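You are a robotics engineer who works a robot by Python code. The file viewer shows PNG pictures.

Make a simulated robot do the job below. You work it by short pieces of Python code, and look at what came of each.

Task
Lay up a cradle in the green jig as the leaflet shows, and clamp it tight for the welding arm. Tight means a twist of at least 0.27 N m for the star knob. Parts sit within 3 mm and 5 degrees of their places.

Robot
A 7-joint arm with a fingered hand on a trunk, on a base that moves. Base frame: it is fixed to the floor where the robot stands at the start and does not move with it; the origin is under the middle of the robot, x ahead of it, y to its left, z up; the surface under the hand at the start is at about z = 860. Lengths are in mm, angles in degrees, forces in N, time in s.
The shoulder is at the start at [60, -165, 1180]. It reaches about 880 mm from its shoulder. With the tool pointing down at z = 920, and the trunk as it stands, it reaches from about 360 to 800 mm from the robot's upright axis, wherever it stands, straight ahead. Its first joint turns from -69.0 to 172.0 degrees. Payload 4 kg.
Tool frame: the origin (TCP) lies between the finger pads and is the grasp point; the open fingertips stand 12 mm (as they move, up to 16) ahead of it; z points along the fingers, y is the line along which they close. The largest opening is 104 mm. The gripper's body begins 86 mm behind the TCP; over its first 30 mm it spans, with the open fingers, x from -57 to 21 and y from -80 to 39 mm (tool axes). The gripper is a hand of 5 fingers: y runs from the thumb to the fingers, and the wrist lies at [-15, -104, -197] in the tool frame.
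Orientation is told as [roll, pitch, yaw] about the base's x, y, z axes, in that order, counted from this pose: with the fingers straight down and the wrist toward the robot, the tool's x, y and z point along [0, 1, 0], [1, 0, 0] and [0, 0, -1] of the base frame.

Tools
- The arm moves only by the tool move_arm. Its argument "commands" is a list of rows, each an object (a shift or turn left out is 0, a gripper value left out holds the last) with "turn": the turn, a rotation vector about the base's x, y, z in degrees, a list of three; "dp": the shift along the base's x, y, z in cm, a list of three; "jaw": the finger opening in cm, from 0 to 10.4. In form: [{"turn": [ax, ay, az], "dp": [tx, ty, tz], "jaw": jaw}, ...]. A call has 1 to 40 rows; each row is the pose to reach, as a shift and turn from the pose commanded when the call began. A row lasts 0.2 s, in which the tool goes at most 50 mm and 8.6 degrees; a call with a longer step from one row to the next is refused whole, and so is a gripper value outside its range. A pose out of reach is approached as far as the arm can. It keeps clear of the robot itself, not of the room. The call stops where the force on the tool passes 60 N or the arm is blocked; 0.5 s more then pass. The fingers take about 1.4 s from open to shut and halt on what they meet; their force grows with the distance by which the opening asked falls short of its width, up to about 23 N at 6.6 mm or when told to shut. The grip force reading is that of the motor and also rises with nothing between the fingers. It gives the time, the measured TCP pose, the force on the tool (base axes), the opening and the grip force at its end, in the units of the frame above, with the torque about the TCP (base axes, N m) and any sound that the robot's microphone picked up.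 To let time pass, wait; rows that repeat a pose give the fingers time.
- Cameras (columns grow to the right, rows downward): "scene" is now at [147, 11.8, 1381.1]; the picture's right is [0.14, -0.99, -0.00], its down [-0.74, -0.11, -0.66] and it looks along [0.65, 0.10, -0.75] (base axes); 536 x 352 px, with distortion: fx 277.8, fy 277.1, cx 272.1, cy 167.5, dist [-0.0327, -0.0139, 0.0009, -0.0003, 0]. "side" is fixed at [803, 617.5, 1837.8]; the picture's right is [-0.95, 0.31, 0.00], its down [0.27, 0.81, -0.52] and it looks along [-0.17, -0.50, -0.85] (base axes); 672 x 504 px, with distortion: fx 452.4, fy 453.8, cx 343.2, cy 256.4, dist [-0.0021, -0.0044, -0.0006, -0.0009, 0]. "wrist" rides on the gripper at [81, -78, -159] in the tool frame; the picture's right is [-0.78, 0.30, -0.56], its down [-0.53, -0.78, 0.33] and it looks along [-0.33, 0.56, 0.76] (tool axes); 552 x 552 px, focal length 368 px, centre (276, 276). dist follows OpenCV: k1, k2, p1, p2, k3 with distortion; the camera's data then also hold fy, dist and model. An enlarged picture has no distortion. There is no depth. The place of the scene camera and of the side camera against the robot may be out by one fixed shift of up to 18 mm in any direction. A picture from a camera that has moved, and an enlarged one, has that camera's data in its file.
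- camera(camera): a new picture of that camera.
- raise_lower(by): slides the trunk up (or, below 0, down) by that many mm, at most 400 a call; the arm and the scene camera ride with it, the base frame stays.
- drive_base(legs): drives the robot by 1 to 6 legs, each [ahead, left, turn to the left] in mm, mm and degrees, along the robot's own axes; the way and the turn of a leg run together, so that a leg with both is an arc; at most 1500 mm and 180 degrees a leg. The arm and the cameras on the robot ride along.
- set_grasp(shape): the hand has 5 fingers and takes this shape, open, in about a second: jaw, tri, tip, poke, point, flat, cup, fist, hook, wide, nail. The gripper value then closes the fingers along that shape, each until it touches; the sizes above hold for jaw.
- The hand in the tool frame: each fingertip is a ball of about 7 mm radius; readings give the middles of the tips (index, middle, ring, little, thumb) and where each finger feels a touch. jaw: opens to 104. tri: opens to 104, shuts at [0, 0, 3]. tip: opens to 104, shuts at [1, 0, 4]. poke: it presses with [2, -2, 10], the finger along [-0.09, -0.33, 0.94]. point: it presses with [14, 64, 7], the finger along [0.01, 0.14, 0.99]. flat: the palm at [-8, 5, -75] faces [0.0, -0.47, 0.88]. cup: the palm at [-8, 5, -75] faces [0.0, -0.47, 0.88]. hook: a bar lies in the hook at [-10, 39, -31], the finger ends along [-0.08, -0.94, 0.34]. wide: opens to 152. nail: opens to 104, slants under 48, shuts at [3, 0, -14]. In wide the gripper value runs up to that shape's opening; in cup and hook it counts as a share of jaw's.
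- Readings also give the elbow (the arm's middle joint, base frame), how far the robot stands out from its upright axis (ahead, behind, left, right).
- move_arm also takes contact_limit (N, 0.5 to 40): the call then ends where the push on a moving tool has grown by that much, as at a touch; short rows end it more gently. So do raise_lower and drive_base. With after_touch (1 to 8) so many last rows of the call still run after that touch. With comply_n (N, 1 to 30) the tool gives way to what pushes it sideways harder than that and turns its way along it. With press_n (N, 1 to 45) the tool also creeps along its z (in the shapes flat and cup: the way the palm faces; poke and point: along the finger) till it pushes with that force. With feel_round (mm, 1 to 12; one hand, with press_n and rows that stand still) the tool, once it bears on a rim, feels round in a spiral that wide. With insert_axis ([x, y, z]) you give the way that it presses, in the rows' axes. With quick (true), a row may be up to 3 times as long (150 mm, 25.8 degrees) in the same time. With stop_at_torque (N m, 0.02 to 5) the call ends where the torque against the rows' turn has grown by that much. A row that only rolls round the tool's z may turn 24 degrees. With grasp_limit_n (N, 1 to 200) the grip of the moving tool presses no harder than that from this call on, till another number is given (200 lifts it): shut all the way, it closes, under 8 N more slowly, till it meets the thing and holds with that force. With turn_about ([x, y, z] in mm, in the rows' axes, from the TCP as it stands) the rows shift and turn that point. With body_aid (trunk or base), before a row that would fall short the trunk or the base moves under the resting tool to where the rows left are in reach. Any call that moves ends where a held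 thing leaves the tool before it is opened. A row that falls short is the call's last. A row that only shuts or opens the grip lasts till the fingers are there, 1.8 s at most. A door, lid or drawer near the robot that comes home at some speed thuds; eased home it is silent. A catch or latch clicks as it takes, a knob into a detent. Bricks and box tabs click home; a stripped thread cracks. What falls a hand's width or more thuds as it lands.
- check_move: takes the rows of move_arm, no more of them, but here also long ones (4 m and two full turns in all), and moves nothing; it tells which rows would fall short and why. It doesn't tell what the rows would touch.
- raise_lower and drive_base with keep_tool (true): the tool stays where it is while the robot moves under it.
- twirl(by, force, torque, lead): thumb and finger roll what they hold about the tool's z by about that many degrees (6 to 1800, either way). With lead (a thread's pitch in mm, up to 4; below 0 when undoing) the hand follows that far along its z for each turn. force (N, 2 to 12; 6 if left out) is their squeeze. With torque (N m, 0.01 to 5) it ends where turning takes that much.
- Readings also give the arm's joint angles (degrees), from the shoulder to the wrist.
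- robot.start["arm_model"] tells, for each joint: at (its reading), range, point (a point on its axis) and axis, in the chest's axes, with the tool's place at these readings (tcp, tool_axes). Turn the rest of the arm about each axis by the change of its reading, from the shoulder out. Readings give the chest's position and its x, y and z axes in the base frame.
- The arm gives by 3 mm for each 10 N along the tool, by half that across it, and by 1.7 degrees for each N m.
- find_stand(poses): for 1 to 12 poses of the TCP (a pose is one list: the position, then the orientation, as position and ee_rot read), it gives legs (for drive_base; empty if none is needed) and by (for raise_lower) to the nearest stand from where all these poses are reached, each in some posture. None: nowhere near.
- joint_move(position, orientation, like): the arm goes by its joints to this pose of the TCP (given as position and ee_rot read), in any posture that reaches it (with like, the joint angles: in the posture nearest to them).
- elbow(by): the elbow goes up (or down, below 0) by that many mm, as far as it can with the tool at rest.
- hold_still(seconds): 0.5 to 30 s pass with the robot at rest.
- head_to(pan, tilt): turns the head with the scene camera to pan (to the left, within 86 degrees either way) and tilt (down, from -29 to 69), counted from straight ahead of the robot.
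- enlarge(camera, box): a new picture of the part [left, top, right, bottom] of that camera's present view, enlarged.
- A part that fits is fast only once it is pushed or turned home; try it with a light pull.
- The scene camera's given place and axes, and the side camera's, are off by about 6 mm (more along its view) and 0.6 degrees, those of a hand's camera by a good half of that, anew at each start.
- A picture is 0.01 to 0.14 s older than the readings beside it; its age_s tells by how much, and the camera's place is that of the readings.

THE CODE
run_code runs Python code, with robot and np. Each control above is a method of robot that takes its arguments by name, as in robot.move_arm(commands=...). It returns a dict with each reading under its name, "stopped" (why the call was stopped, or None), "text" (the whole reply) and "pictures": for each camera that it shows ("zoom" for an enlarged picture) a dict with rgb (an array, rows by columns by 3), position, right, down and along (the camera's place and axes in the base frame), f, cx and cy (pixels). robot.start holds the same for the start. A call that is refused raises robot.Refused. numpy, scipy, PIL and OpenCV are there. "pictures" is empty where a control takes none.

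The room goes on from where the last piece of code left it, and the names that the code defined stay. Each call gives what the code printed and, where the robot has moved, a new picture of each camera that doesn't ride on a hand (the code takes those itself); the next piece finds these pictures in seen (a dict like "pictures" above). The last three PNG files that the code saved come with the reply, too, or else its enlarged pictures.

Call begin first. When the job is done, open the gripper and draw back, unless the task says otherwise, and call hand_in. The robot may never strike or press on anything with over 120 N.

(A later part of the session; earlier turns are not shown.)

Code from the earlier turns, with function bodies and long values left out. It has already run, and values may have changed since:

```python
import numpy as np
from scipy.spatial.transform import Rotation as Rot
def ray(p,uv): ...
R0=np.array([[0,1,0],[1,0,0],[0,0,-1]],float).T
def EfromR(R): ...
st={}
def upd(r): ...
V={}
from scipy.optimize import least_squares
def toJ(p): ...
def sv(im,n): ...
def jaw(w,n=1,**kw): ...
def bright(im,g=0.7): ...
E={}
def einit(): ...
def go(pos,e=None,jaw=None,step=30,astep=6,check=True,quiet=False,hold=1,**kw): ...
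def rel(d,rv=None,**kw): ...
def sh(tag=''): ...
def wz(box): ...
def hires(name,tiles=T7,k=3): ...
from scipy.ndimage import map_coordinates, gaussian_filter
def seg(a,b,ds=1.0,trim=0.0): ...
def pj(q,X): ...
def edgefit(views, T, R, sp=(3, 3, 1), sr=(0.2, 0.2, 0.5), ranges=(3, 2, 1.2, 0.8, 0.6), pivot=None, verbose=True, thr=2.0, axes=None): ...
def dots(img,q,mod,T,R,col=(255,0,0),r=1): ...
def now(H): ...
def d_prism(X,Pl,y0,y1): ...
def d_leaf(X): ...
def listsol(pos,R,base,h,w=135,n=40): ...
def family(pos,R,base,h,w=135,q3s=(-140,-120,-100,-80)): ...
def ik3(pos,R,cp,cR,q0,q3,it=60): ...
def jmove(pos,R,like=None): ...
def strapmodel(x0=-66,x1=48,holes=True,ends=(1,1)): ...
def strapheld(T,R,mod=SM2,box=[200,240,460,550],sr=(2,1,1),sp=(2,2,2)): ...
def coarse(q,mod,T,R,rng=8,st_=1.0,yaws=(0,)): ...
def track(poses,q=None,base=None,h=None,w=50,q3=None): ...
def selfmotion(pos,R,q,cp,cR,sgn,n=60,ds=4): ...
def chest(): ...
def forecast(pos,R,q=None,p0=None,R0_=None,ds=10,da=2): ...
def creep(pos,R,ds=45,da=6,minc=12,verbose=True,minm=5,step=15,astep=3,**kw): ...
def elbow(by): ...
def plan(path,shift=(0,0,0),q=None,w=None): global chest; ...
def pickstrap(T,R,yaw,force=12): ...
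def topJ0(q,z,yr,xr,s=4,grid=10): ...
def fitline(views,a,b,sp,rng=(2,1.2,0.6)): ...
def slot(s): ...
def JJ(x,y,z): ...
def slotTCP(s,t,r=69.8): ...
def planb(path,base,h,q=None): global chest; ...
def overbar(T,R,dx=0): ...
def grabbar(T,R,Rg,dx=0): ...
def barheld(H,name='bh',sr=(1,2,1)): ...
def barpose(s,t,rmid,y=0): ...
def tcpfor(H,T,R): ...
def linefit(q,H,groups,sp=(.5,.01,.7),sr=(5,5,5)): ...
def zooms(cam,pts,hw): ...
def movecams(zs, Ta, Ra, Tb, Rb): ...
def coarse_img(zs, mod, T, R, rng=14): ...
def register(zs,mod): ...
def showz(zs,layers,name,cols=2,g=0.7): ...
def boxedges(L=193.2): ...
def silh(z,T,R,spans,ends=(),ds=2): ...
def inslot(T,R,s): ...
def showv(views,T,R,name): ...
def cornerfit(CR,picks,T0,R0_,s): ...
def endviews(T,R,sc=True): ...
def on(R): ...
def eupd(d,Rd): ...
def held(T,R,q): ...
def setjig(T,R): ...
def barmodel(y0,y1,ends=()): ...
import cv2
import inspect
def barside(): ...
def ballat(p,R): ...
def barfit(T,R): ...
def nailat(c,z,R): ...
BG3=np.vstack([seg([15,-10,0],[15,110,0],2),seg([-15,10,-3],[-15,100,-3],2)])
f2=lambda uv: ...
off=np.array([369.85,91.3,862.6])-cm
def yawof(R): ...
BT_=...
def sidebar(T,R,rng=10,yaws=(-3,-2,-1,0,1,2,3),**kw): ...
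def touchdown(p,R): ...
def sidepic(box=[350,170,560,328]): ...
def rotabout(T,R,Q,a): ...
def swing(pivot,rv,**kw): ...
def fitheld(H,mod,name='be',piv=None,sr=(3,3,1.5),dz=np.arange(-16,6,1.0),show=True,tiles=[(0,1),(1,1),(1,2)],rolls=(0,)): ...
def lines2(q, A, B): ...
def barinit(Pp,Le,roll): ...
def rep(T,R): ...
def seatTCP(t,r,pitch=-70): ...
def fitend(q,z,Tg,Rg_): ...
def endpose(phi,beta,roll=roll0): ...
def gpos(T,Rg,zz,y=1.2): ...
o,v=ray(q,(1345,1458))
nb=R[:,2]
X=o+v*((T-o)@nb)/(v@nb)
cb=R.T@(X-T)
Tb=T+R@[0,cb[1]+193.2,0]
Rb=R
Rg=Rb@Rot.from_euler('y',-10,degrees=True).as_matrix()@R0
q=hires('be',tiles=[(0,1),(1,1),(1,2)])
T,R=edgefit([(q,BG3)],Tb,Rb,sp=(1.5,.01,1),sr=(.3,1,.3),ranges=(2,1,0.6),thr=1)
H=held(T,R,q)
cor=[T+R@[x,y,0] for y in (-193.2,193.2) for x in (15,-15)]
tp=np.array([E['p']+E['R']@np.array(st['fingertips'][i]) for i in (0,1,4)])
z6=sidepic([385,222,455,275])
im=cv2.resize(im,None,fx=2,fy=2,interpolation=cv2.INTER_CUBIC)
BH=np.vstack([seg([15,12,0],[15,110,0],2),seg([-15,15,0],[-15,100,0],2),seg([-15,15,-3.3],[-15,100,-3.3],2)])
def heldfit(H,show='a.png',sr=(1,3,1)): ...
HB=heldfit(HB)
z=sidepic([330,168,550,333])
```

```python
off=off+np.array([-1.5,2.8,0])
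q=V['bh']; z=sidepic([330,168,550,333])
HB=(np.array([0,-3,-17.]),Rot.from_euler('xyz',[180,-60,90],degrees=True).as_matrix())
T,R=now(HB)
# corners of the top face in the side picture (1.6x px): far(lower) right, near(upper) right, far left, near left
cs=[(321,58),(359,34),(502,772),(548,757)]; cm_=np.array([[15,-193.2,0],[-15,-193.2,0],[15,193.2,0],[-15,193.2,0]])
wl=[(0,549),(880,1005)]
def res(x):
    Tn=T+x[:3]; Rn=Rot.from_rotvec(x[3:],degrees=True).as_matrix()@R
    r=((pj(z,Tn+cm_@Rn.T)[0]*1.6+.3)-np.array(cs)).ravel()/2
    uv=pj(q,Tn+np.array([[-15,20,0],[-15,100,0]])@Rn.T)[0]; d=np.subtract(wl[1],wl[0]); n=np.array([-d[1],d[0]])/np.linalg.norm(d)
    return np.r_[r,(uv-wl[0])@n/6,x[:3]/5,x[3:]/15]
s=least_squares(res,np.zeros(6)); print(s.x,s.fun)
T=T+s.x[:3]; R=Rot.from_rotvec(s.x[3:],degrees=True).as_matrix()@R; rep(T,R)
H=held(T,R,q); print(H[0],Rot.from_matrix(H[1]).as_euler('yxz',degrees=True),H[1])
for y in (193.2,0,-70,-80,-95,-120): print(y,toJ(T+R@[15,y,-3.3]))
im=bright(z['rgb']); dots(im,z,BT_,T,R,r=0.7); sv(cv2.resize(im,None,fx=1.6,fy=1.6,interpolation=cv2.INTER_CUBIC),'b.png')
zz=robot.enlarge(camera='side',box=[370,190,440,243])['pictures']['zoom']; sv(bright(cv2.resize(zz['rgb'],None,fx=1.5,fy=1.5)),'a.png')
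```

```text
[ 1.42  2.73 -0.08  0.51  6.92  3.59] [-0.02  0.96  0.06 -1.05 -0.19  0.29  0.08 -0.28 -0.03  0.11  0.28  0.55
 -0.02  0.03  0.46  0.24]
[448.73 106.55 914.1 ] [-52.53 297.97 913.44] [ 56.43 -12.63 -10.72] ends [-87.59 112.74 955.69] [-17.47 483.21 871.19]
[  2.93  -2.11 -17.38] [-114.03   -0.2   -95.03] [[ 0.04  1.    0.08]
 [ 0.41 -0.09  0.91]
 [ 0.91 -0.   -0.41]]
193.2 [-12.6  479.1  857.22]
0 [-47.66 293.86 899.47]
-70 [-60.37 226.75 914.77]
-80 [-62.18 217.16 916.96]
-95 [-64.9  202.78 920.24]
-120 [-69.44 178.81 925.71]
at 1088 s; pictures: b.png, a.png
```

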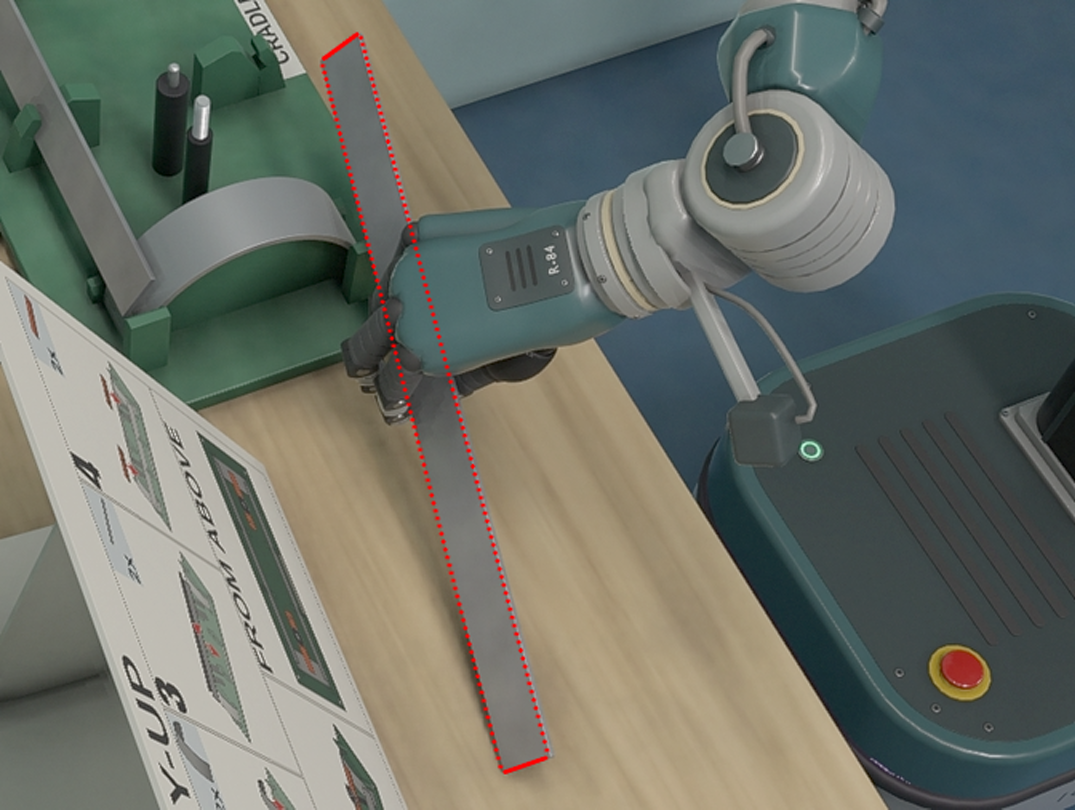

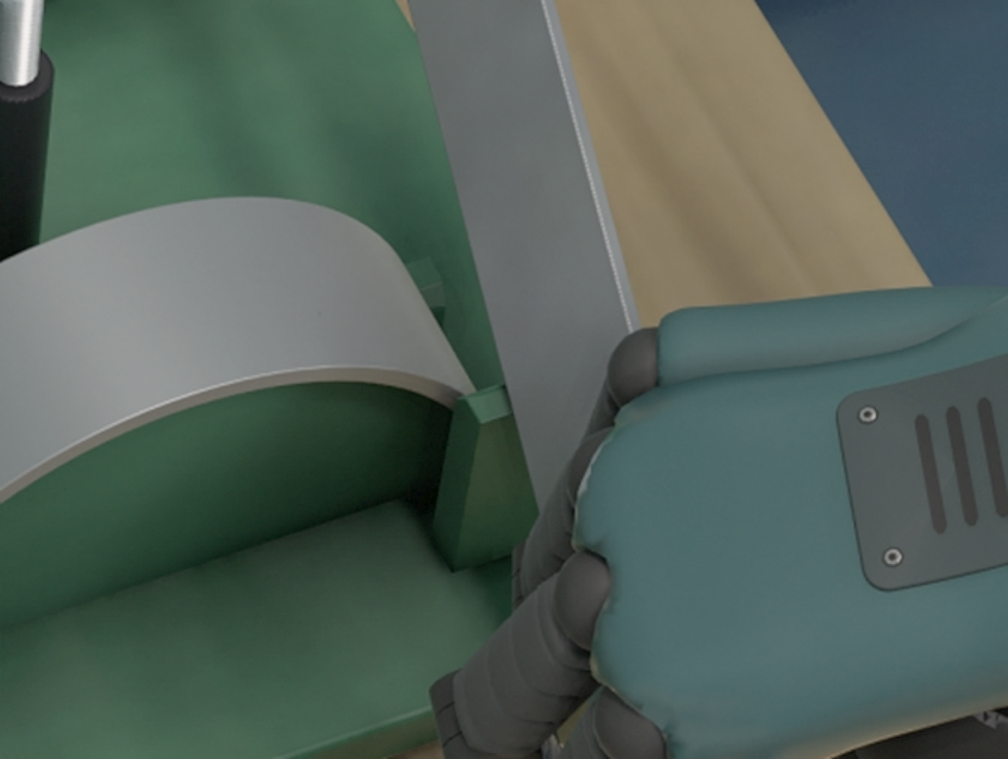

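```python
LE=T+R@[15,0,-1.6]; ax=R[:,1]
# hand aligned with the bar's long axis, pitched +9 from the vertical plane
xh=ax; yh=np.cross(xh,[0,0,1]); yh/=np.linalg.norm(yh); zh=np.cross(xh,yh); Rv=np.c_[xh,yh,zh]; print(EfromR(Rv))
Rg=Rot.from_rotvec(9*ax,degrees=True).as_matrix()@Rv; print(EfromR(Rg))
le_t=E['R'].T@(LE-E['p']); print(le_t)
tgt=LE-Rg@[0.3,le_t[1],le_t[2]]
plan([(tgt,Rg),(tgt-Rg[:,2]*24,Rg)])
p0=E['p'].copy(); R0s=E['R'].copy(); rv=Rot.from_matrix(Rg@R0s.T).as_rotvec()
for f in (0.33,0.66,1):
    Rm=Rot.from_rotvec(rv*f).as_matrix()@R0s; lt=le_t+(np.array([0.3,le_t[1],le_t[2]])-le_t)*f
    go(LE-Rm@lt,Rm,step=2,astep=1.2,contact_limit=3,hold=3); assert not st['stopped']
q=hires('bh',tiles=[(0,1),(1,1)]); sv(bright(q['rgb'])[400:1400,0:1200],'a.png')
z=sidepic([330,168,550,333]); sv(bright(cv2.resize(z['rgb'],None,fx=1.6,fy=1.6,interpolation=cv2.INTER_CUBIC)),'b.png')
```

```text
[-12.66   0.    -7.38]
[-12.81   8.78  -9.36]
[ 3.38  2.51 -3.03]
   [452. 102. 899.] [ 69.  -9. -82.  33.  38. -73.  58.] (14, 2) clr 45 elbow z 1157
   [457. 107. 922.] [ 71.  -9. -81.  33.  39. -75.  57.] (14, 2) clr 47 elbow z 1180
 est [452.72  99.75 898.68] [-12.4   -4.11  -9.85] F [0.0, 0.4, -0.1] T [-0.01, 0.0, 0.03] open 1.1 ff 0.3 stop None {'mean force': [0.23, -0.03, -0.71], 'touch': [[9.3, 3.2, -3.7], None, None, None, [1.3, -12.1, -28.5]]}
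 est [452.49 101.73 898.58] [-12.51   2.17  -9.5 ] F [-0.3, -0.1, -1.3] T [0.0, 0.01, 0.01] open 1.0 ff 0.5 stop None {'mean force': [-0.13, -0.2, -0.74], 'touch': [[9.2, 3.8, -4.1], None, None, None, [1.9, -12.3, -29.4]]}
 est [453.26 102.31 898.77] [-12.81   4.17  -9.39] F [-0.3, 0.0, 0.1] T [0.03, -0.03, -0.02] open 3.8 ff 0.2 stop stopped in row 4: the held thing left the tool; the commanded pose is now the measured one {'touch': [None, None, None, None, [1.1, -13.6, -29.2]], 'stopped in row 4': 'the held thing left the tool; the commanded pose is now the measured one'}
Traceback (most recent call last):
  File "code166", line 11, in <module>
    go(LE-Rm@lt,Rm,step=2,astep=1.2,contact_limit=3,hold=3); assert not st['stopped']
                                                                    ^^^^^^^^^^^^^^^^^
AssertionError
at 1094 s; pictures: scene, side
```

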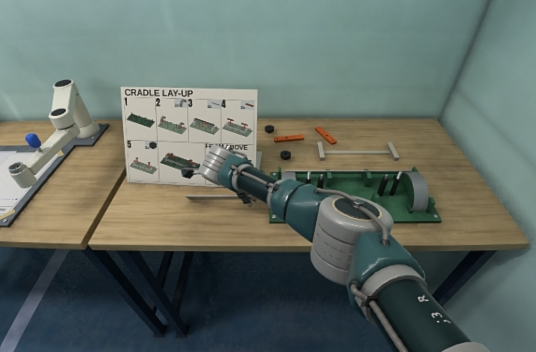

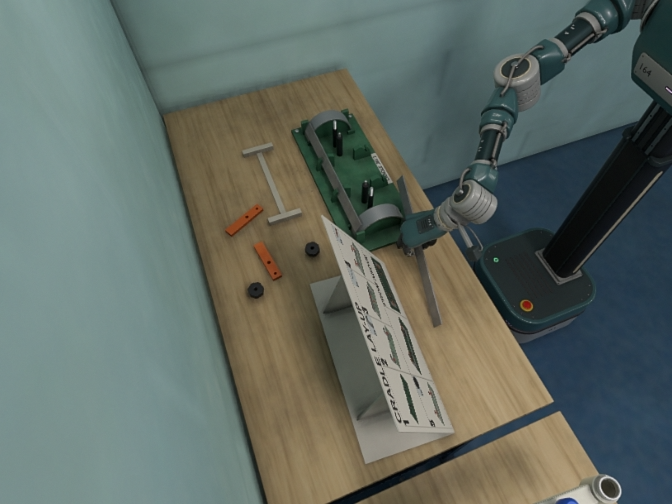

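```python
einit()
go(LE-Rg@[0.3,le_t[1],le_t[2]],Rg,step=2,astep=1.2,contact_limit=3,hold=3); print(st['fingertips'])
q=hires('bh',tiles=[(0,1),(1,1)]); sv(bright(q['rgb'])[400:1400,0:1200],'a.png')
z=sidepic([330,168,550,333]); sv(bright(cv2.resize(z['rgb'],None,fx=1.6,fy=1.6,interpolation=cv2.INTER_CUBIC)),'b.png')
```

```text
est [453.09 102.46 898.65] [-12.75   8.68  -9.32] F [-0.7, 0.1, -0.9] T [0.01, 0.01, 0.0] open 2.9 ff 0.0 stop None {'mean force': [-0.04, 0.02, -0.13]}
[[10.1, 8.7, 3.9], [-8.5, 8.2, 4.0], [-25.4, -6.9, -55.4], [-35.6, -7.5, -62.3], [-0.1, -9.3, 3.1]]
at 1096 s; pictures: scene, side, a.png, b.png
```

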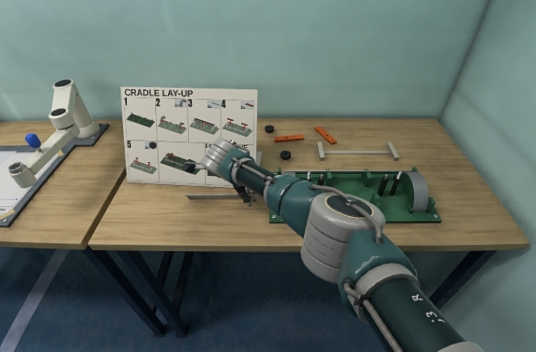

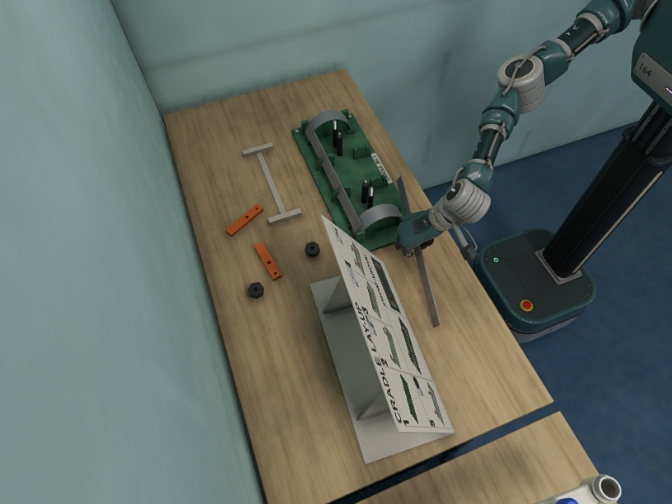

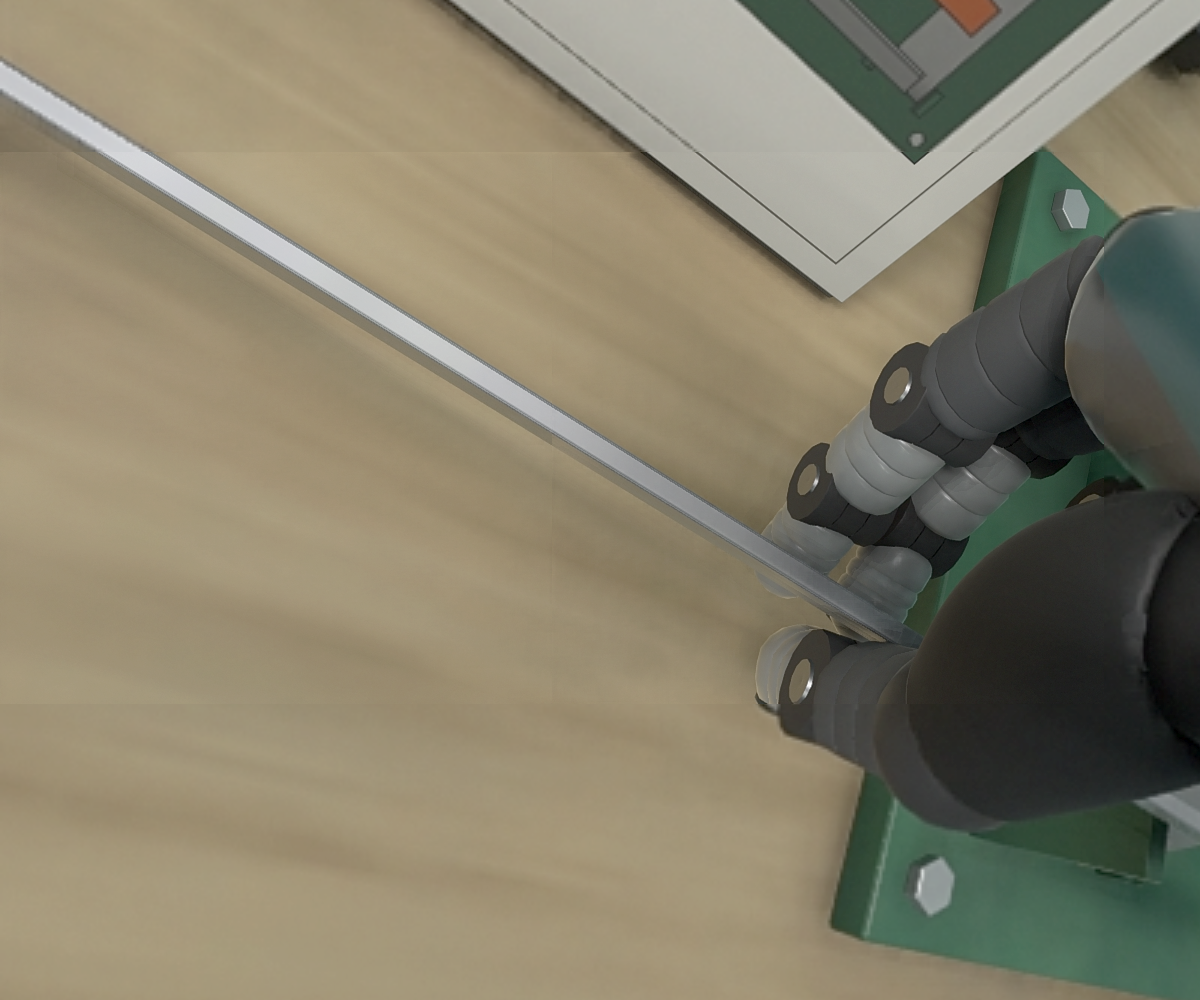

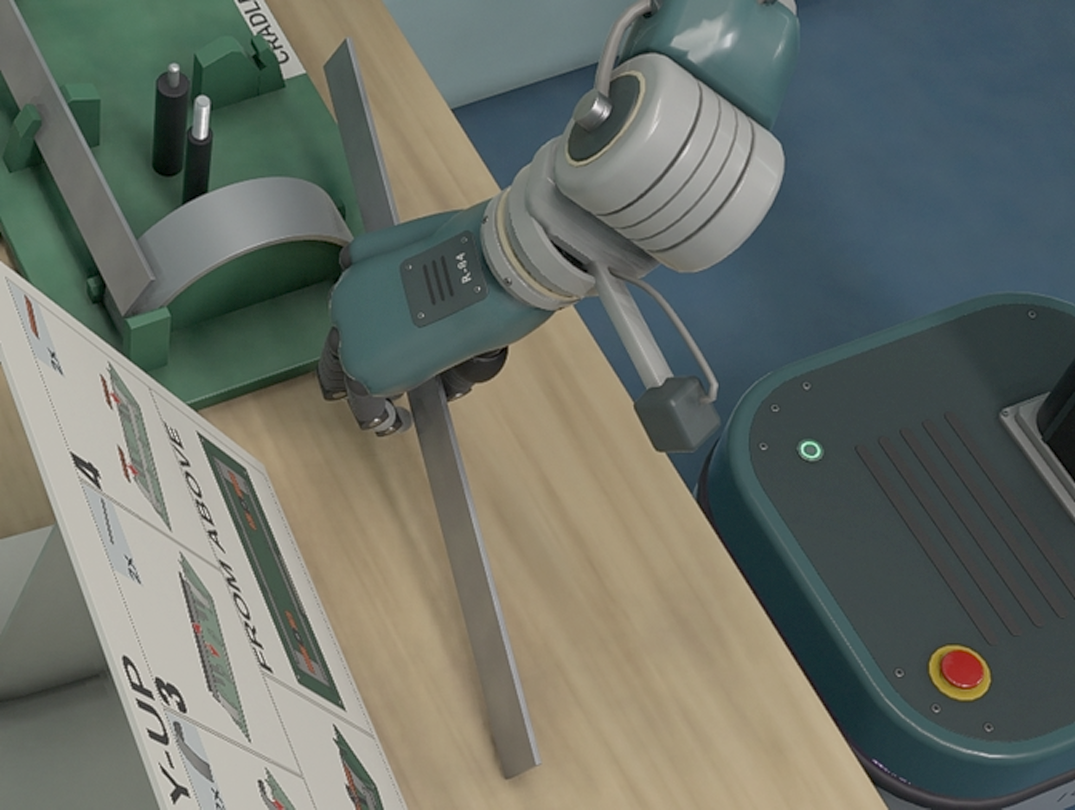

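```python
rel(E['R']@[0,1.5,0],hold=1,quiet=True)
jaw(10,2); sh()
ims=[]
for dz in (7,7):
    rel(E['R']@[0,0.4,-dz],step=1.2,contact_limit=2,hold=4); print(st['fingertips'])
    ims.append(bright(wz([190,250,350,410])['rgb']))
    if st['stopped'] or st.get('mean force',[0,0,0])[2]<-1.2: break
sv(np.hstack(ims),'a.png')
z=sidepic([330,168,550,333]); sv(bright(cv2.resize(z['rgb'],None,fx=1.6,fy=1.6,interpolation=cv2.INTER_CUBIC)),'b.png')
```

```text
est [454.36 102.04 898.42] [-12.74   8.64  -9.31] F [-1.0, -0.5, -0.5] T [-0.03, -0.01, -0.01] open 9.3 ff 0.0 stop None {'mean force': [-0.14, -0.22, 0.04], 'touch': [None, None, None, None, [0.9, -15.9, -28.8]]}
 est [455.87 103.07 904.99] [-12.72   8.62  -9.31] F [0.0, -0.1, 0.1] T [0.01, -0.02, 0.01] open 9.3 ff 0.0 stop None {'mean force': [0.02, -0.19, -0.13]}
[[9.3, 12.5, 5.1], [-8.7, 12.2, 3.7], [-25.4, -6.9, -55.4], [-35.6, -7.5, -62.3], [-0.1, -12.7, 2.3]]
 est [457.39 104.58 911.62] [-12.72   8.61  -9.31] F [-0.2, 0.5, 0.6] T [0.01, -0.01, 0.01] open 9.3 ff 0.1 stop None {'mean force': [-0.58, -0.05, 0.55]}
[[9.3, 12.5, 5.1], [-8.7, 12.2, 3.7], [-25.4, -6.9, -55.4], [-35.6, -7.5, -62.3], [-0.1, -12.7, 2.3]]
at 1102 s; pictures: scene, side, a.png, b.png
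```

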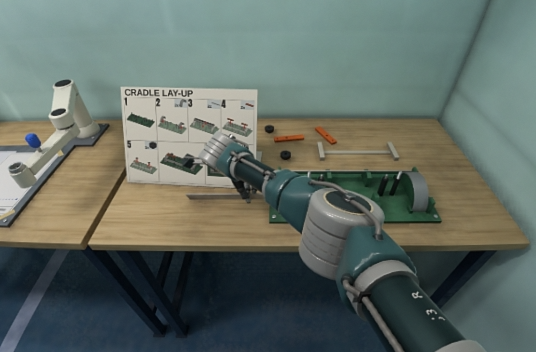

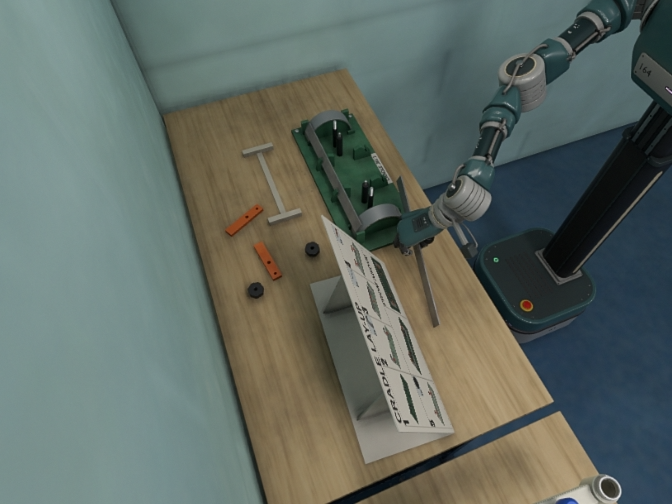

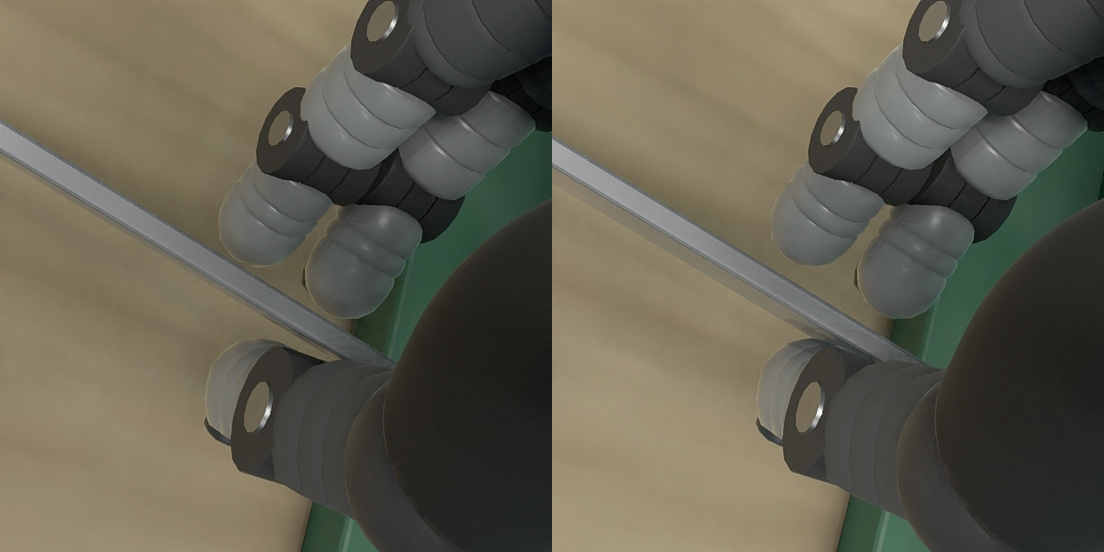

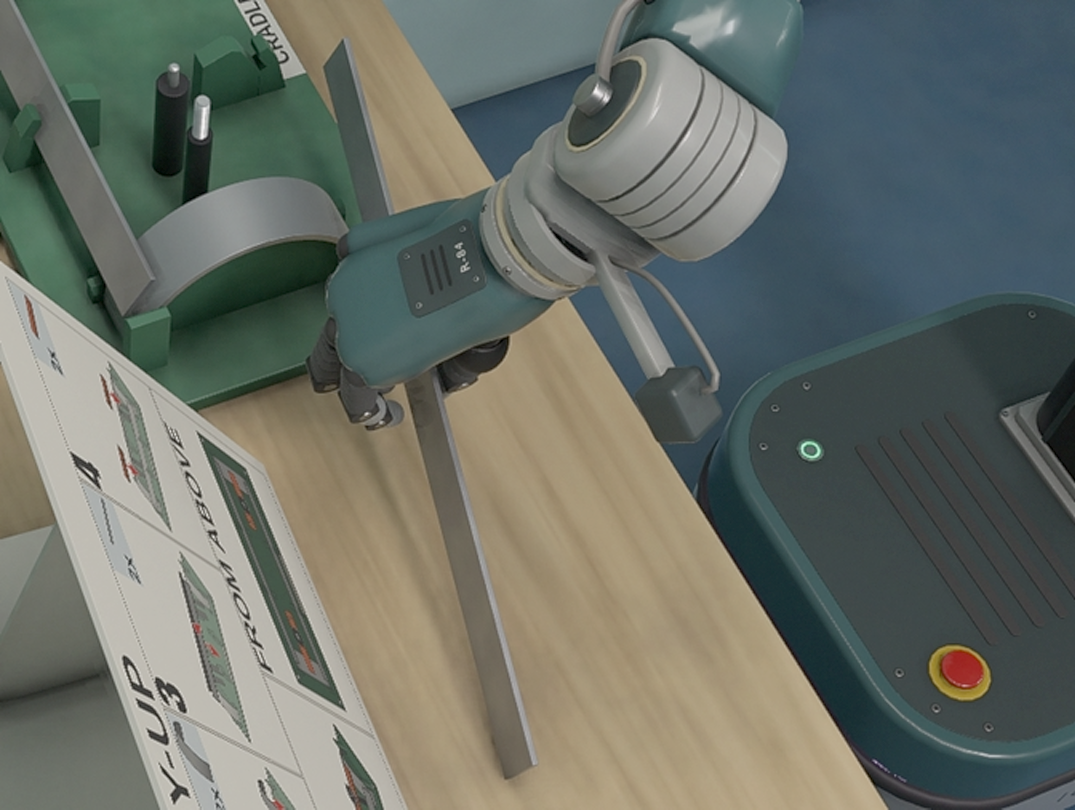

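```python
rel(E['R']@[0,0,-7],step=1.2,contact_limit=2,hold=4); assert not st['stopped']
ims=[bright(wz([190,250,350,410])['rgb'])]
jaw(0,3,grasp_limit_n=16); sh(); print(st['fingertips'])
ims.append(bright(wz([190,250,350,410])['rgb'])); sv(np.hstack(ims),'c.png')
q=hires('bh',tiles=[(0,1),(1,1)]); sv(bright(q['rgb'])[400:1400,0:1200],'a.png')
z=sidepic([330,168,550,333]); sv(bright(cv2.resize(z['rgb'],None,fx=1.6,fy=1.6,interpolation=cv2.INTER_CUBIC)),'b.png')
```

```text
est [458.44 106.18 918.36] [-12.7    8.58  -9.34] F [0.8, 0.7, -0.6] T [0.03, 0.01, -0.04] open 9.3 ff 0.1 stop None {'mean force': [-0.1, 0.17, -0.16]}
 est [458.44 106.18 918.36] [-12.7    8.58  -9.34] F [0.0, 1.2, -0.6] T [0.01, 0.03, 0.0] open 0.2 ff 16.0 stop None {'mean force': [0.53, 0.46, 0.21], 'touch': [[8.1, 1.6, 4.1], [-10.2, 1.7, 3.4], None, None, [-0.4, -1.6, 2.9]]}
[[7.7, 7.4, 4.9], [-10.1, 6.7, 3.8], [-25.2, -6.3, -63.9], [-36.2, -6.0, -68.4], [0.2, -6.2, 3.3]]
at 1106 s; pictures: scene, side, c.png, a.png, b.png
```

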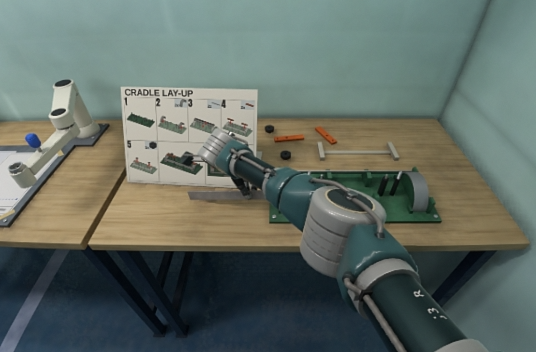

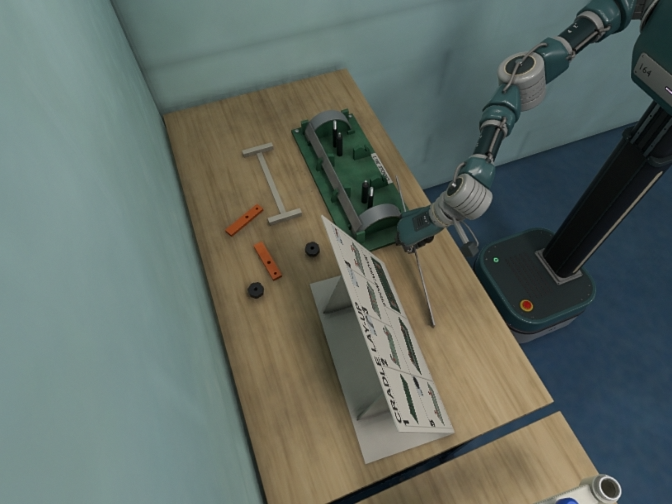

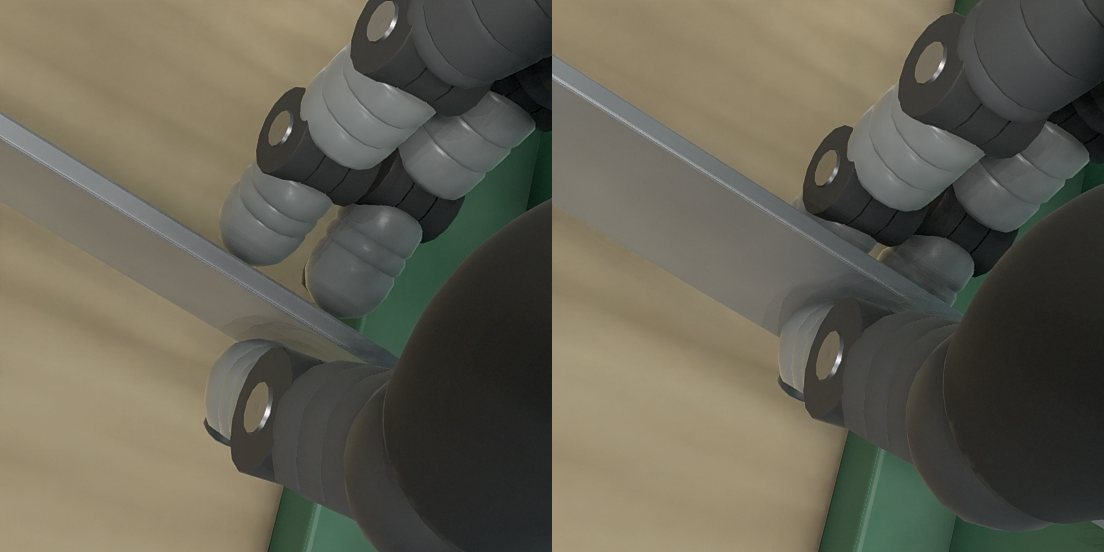

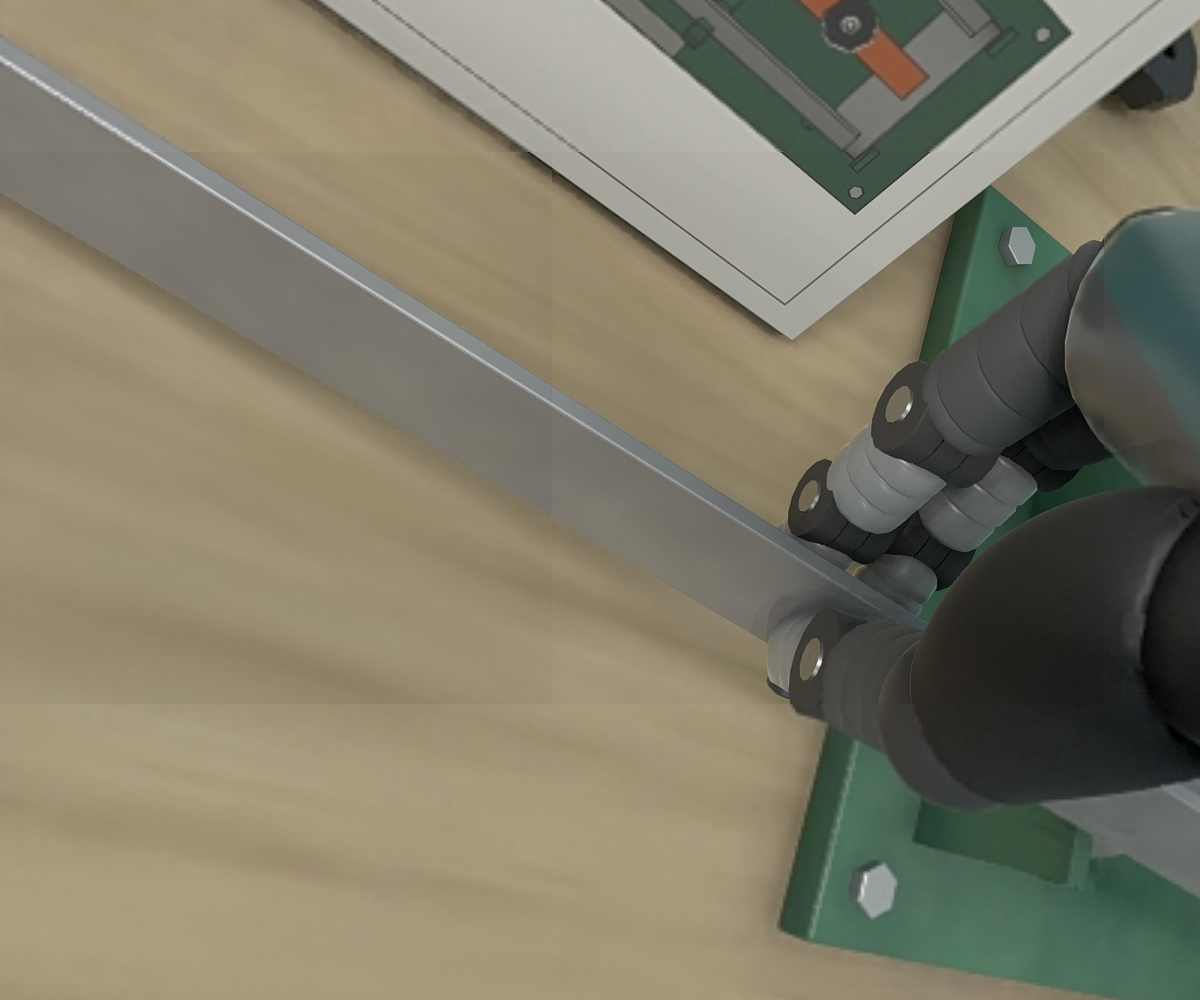

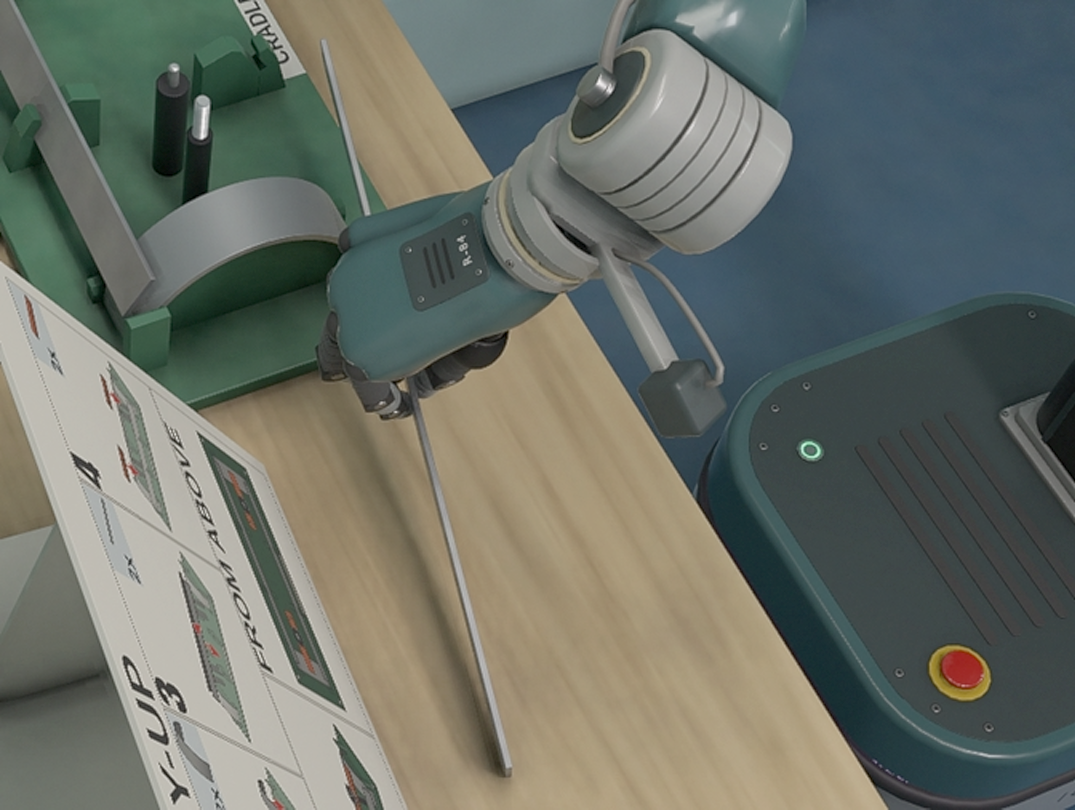

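```python
BH=np.vstack([seg([15,22,-3.3],[15,110,-3.3],2),seg([15,18,0],[15,110,0],2),seg([-15,22,0],[-15,140,0],2)])
RH=np.c_[[0,0,-1.],[1,0,0],[0,-1,0]]
def heldfit(H,show='a.png',sr=(1,2,1),rg=(2,1.2,0.6)):
    q=hires('bh',tiles=[(0,1),(1,1)])
    T0,R0_=now(H); T0=T0+E['R']@[0,-1.6-H[0][1],0]
    # y (across the pinch) is fixed by the fingertips
    T,R=edgefit([(q,BH)],T0,R0_,sp=(.4,.01,1.5),sr=sr,ranges=rg,thr=1,verbose=False,axes=E['R'][:,[1,0,2]]); H=held(T,R,q)
    print('t',st['time_s'],'in tool',H[0],'rv',Rot.from_matrix(H[1]@RH.T).as_rotvec(degrees=True))
    if show: im=bright(q['rgb']); dots(im,q,BH,T,R); sv(im[400:1400,0:1200],show)
    return H
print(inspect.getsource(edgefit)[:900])
HB=(np.array([0,-1.6,3.]),RH.copy())
HB=heldfit(HB,sr=(1,2,1),rg=(3,2,1.2,0.6),show='c.png')
rel([0,0,5],step=1,hold=4)
HB=heldfit(HB,None)
upd(robot.hold_still(seconds=4)); sh()
HB=heldfit(HB)
```

```text
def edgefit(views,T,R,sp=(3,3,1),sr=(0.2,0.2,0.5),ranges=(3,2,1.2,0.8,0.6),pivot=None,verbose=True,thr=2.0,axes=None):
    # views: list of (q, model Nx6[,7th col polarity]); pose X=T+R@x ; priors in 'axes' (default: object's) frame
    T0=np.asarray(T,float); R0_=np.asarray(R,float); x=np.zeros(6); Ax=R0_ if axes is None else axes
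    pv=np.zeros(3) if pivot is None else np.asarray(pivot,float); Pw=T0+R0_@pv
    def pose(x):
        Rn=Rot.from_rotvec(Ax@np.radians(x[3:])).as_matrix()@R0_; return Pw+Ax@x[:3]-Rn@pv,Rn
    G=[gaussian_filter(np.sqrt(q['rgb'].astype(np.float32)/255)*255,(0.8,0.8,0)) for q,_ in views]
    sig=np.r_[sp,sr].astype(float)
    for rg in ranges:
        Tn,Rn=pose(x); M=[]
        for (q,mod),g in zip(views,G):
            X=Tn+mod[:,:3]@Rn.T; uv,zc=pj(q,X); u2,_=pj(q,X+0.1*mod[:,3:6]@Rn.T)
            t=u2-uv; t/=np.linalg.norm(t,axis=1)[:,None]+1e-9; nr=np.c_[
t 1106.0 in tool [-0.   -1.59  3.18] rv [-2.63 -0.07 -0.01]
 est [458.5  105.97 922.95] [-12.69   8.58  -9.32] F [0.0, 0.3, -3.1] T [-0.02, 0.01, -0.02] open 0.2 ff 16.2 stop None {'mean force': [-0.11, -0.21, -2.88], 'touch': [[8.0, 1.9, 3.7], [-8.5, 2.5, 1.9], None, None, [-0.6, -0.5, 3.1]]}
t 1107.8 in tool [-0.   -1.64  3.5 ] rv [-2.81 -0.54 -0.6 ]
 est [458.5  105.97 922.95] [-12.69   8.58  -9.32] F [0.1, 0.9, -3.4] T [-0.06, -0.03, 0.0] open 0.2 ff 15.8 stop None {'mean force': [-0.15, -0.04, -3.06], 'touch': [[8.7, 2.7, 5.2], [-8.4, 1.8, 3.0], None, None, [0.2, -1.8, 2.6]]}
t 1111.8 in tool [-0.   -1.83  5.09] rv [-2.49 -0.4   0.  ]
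at 1112 s; pictures: scene, side, c.png, a.png
```

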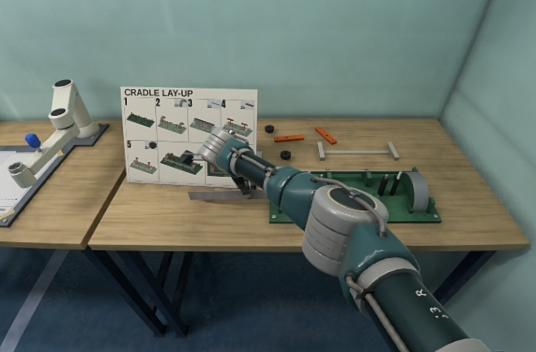

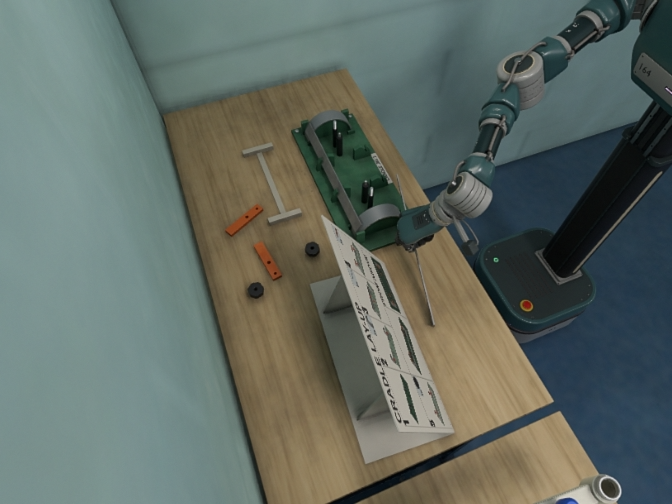

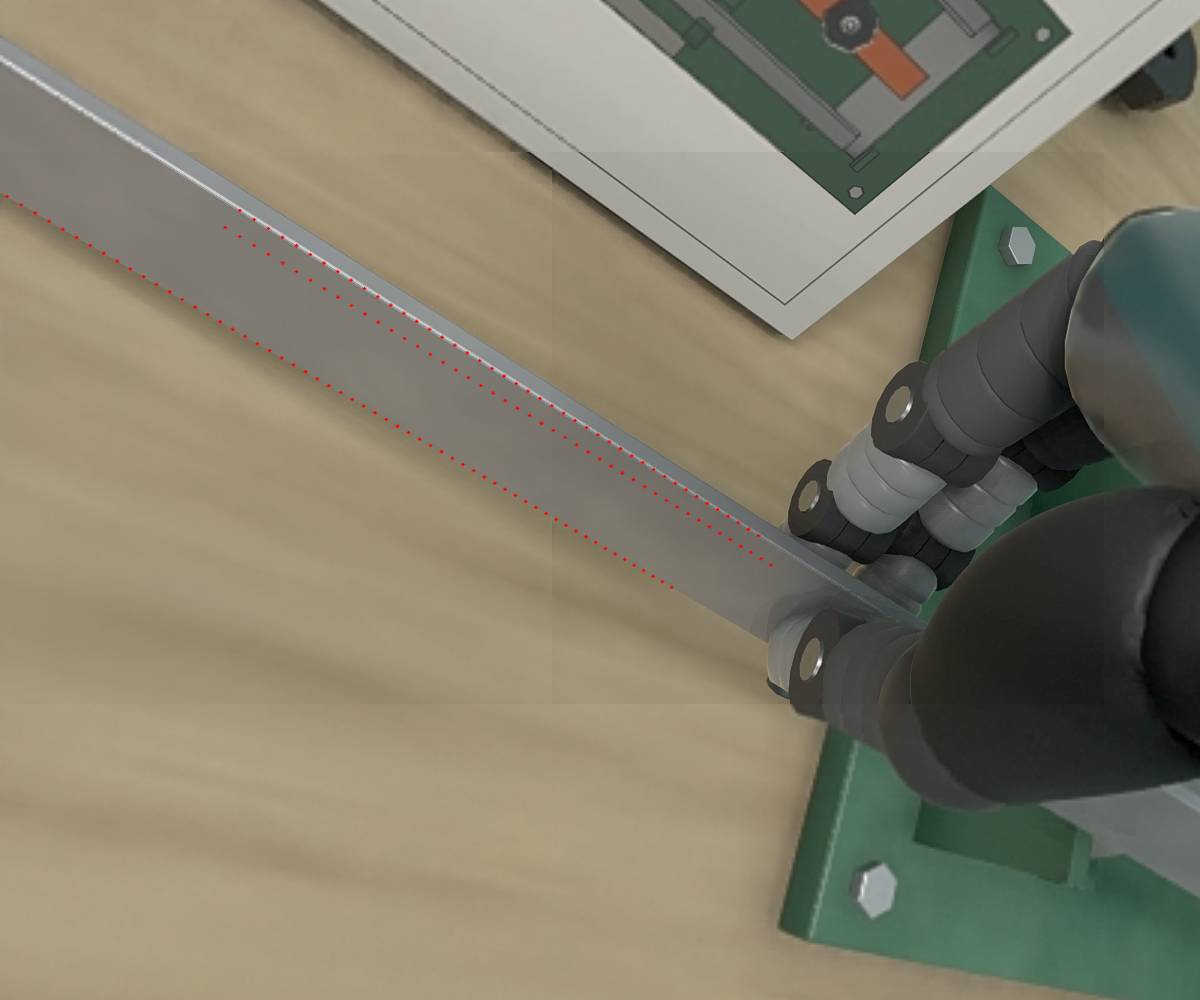

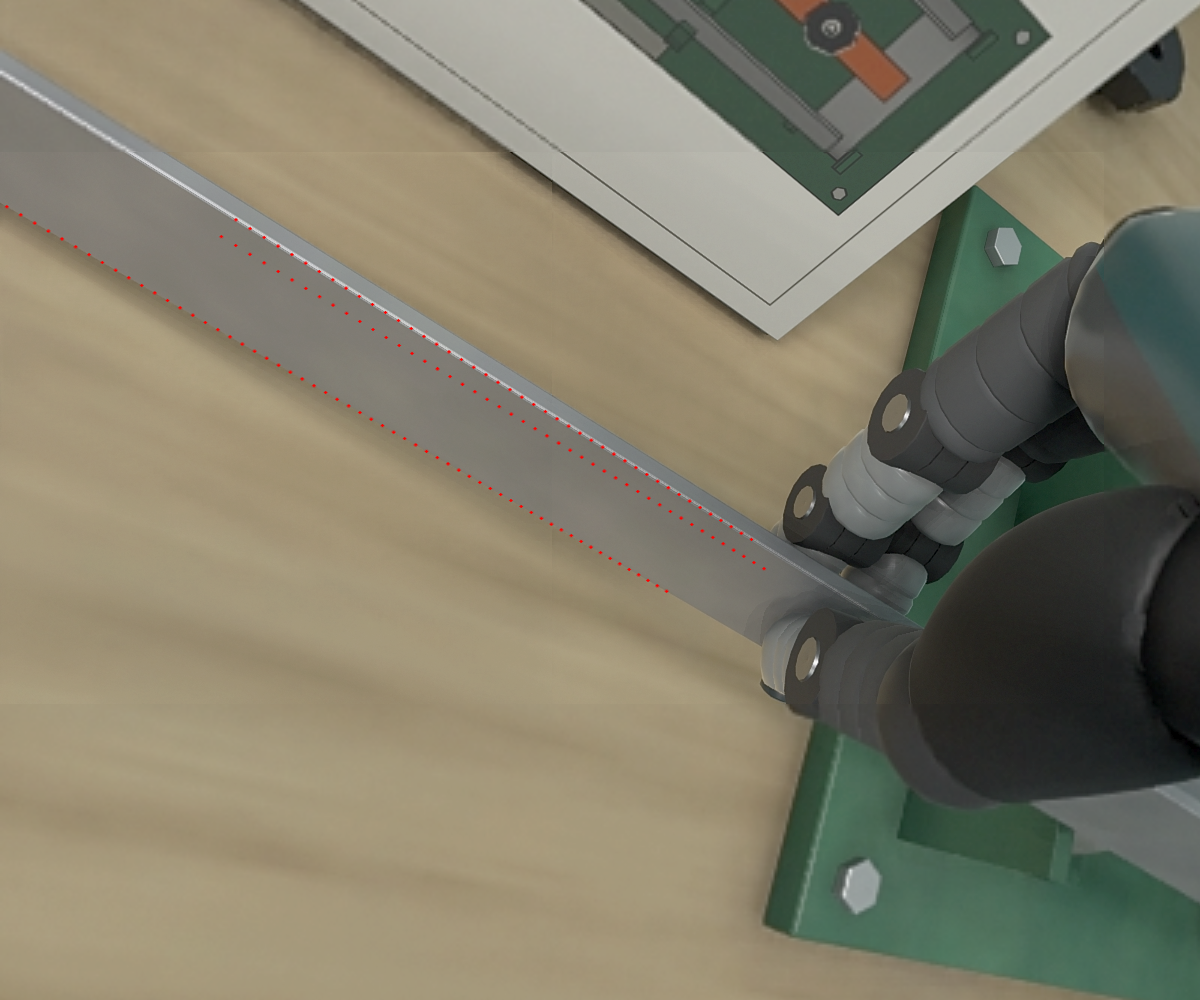

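```python
HB=(np.array([0,-1.0,1.5]),Rot.from_rotvec([3,-.4,0],degrees=True).as_matrix()@RH)
def heldfit(H,show='a.png',sr=(1,2,1),rg=(1.5,1.0,0.6),q=None):
    q=hires('bh',tiles=[(0,1),(1,1)]) if q is None else q
    T0=q['tcp']+q['R']@H[0]; R0_=q['R']@H[1]
    T,R=edgefit([(q,BH)],T0,R0_,sp=(.3,.01,1.5),sr=sr,ranges=rg,thr=1,verbose=False,axes=q['R'][:,[1,0,2]]); H=held(T,R,q)
    print('t',st['time_s'],'in tool',H[0],'rv',Rot.from_matrix(H[1]@RH.T).as_rotvec(degrees=True))
    if show: im=bright(q['rgb']); dots(im,q,BH,T,R); sv(im[400:1400,0:1200],show)
    return H
def lineprof(q,x):
    g=np.sqrt(q['rgb'].astype(np.float32)/255).sum(2)[:,x-2:x+3].mean(1); d=np.abs(np.gradient(gaussian_filter(g,1)))
    return d
def edgesat(q):
    out=[]
    for x,(a,b) in ((60,(430,700)),(600,(760,1020))):
        d=lineprof(q,x); pk=[i for i in range(a,b) if d[i]==d[i-3:i+4].max() and d[i]>0.008]; out.append(pk)
    return out
q=V['bh']; print(edgesat(q)); HB=heldfit(HB,q=q,show='c.png',rg=(2.5,1.5,1,.6))
for i in range(2):
    upd(robot.hold_still(seconds=3)); HB=heldfit(HB); print(edgesat(V['bh']),st['mean force'],st['fingertips'][0],st['fingertips'][4])
```

```text
[[465, 471, 489, 506, 510, 552, 638, 644, 651, 663, 671], [827, 846, 951, 979, 1018]]
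t 1111.8 in tool [-0.   -1.02  3.34] rv [ 3.69 -1.2   0.42]
t 1114.8 in tool [-0.   -0.91  3.53] rv [ 3.85 -1.72  0.79]
[[473, 482, 488, 504, 510, 636, 643, 649, 661], [826, 841, 845, 953, 979, 1019]] [-0.13, -0.04, -2.89] [9.7, 6.3, 4.5] [0.2, -7.4, 3.0]
t 1117.8 in tool [-0.   -0.81  3.66] rv [ 4.43 -2.2   0.83]
[[485, 491, 507, 513, 552, 640, 648, 655, 664], [827, 841, 845, 980]] [-0.05, 0.06, -3.23] [9.7, 6.3, 4.5] [-1.3, -6.4, 2.5]
at 1118 s; pictures: scene, side, c.png, a.png
```

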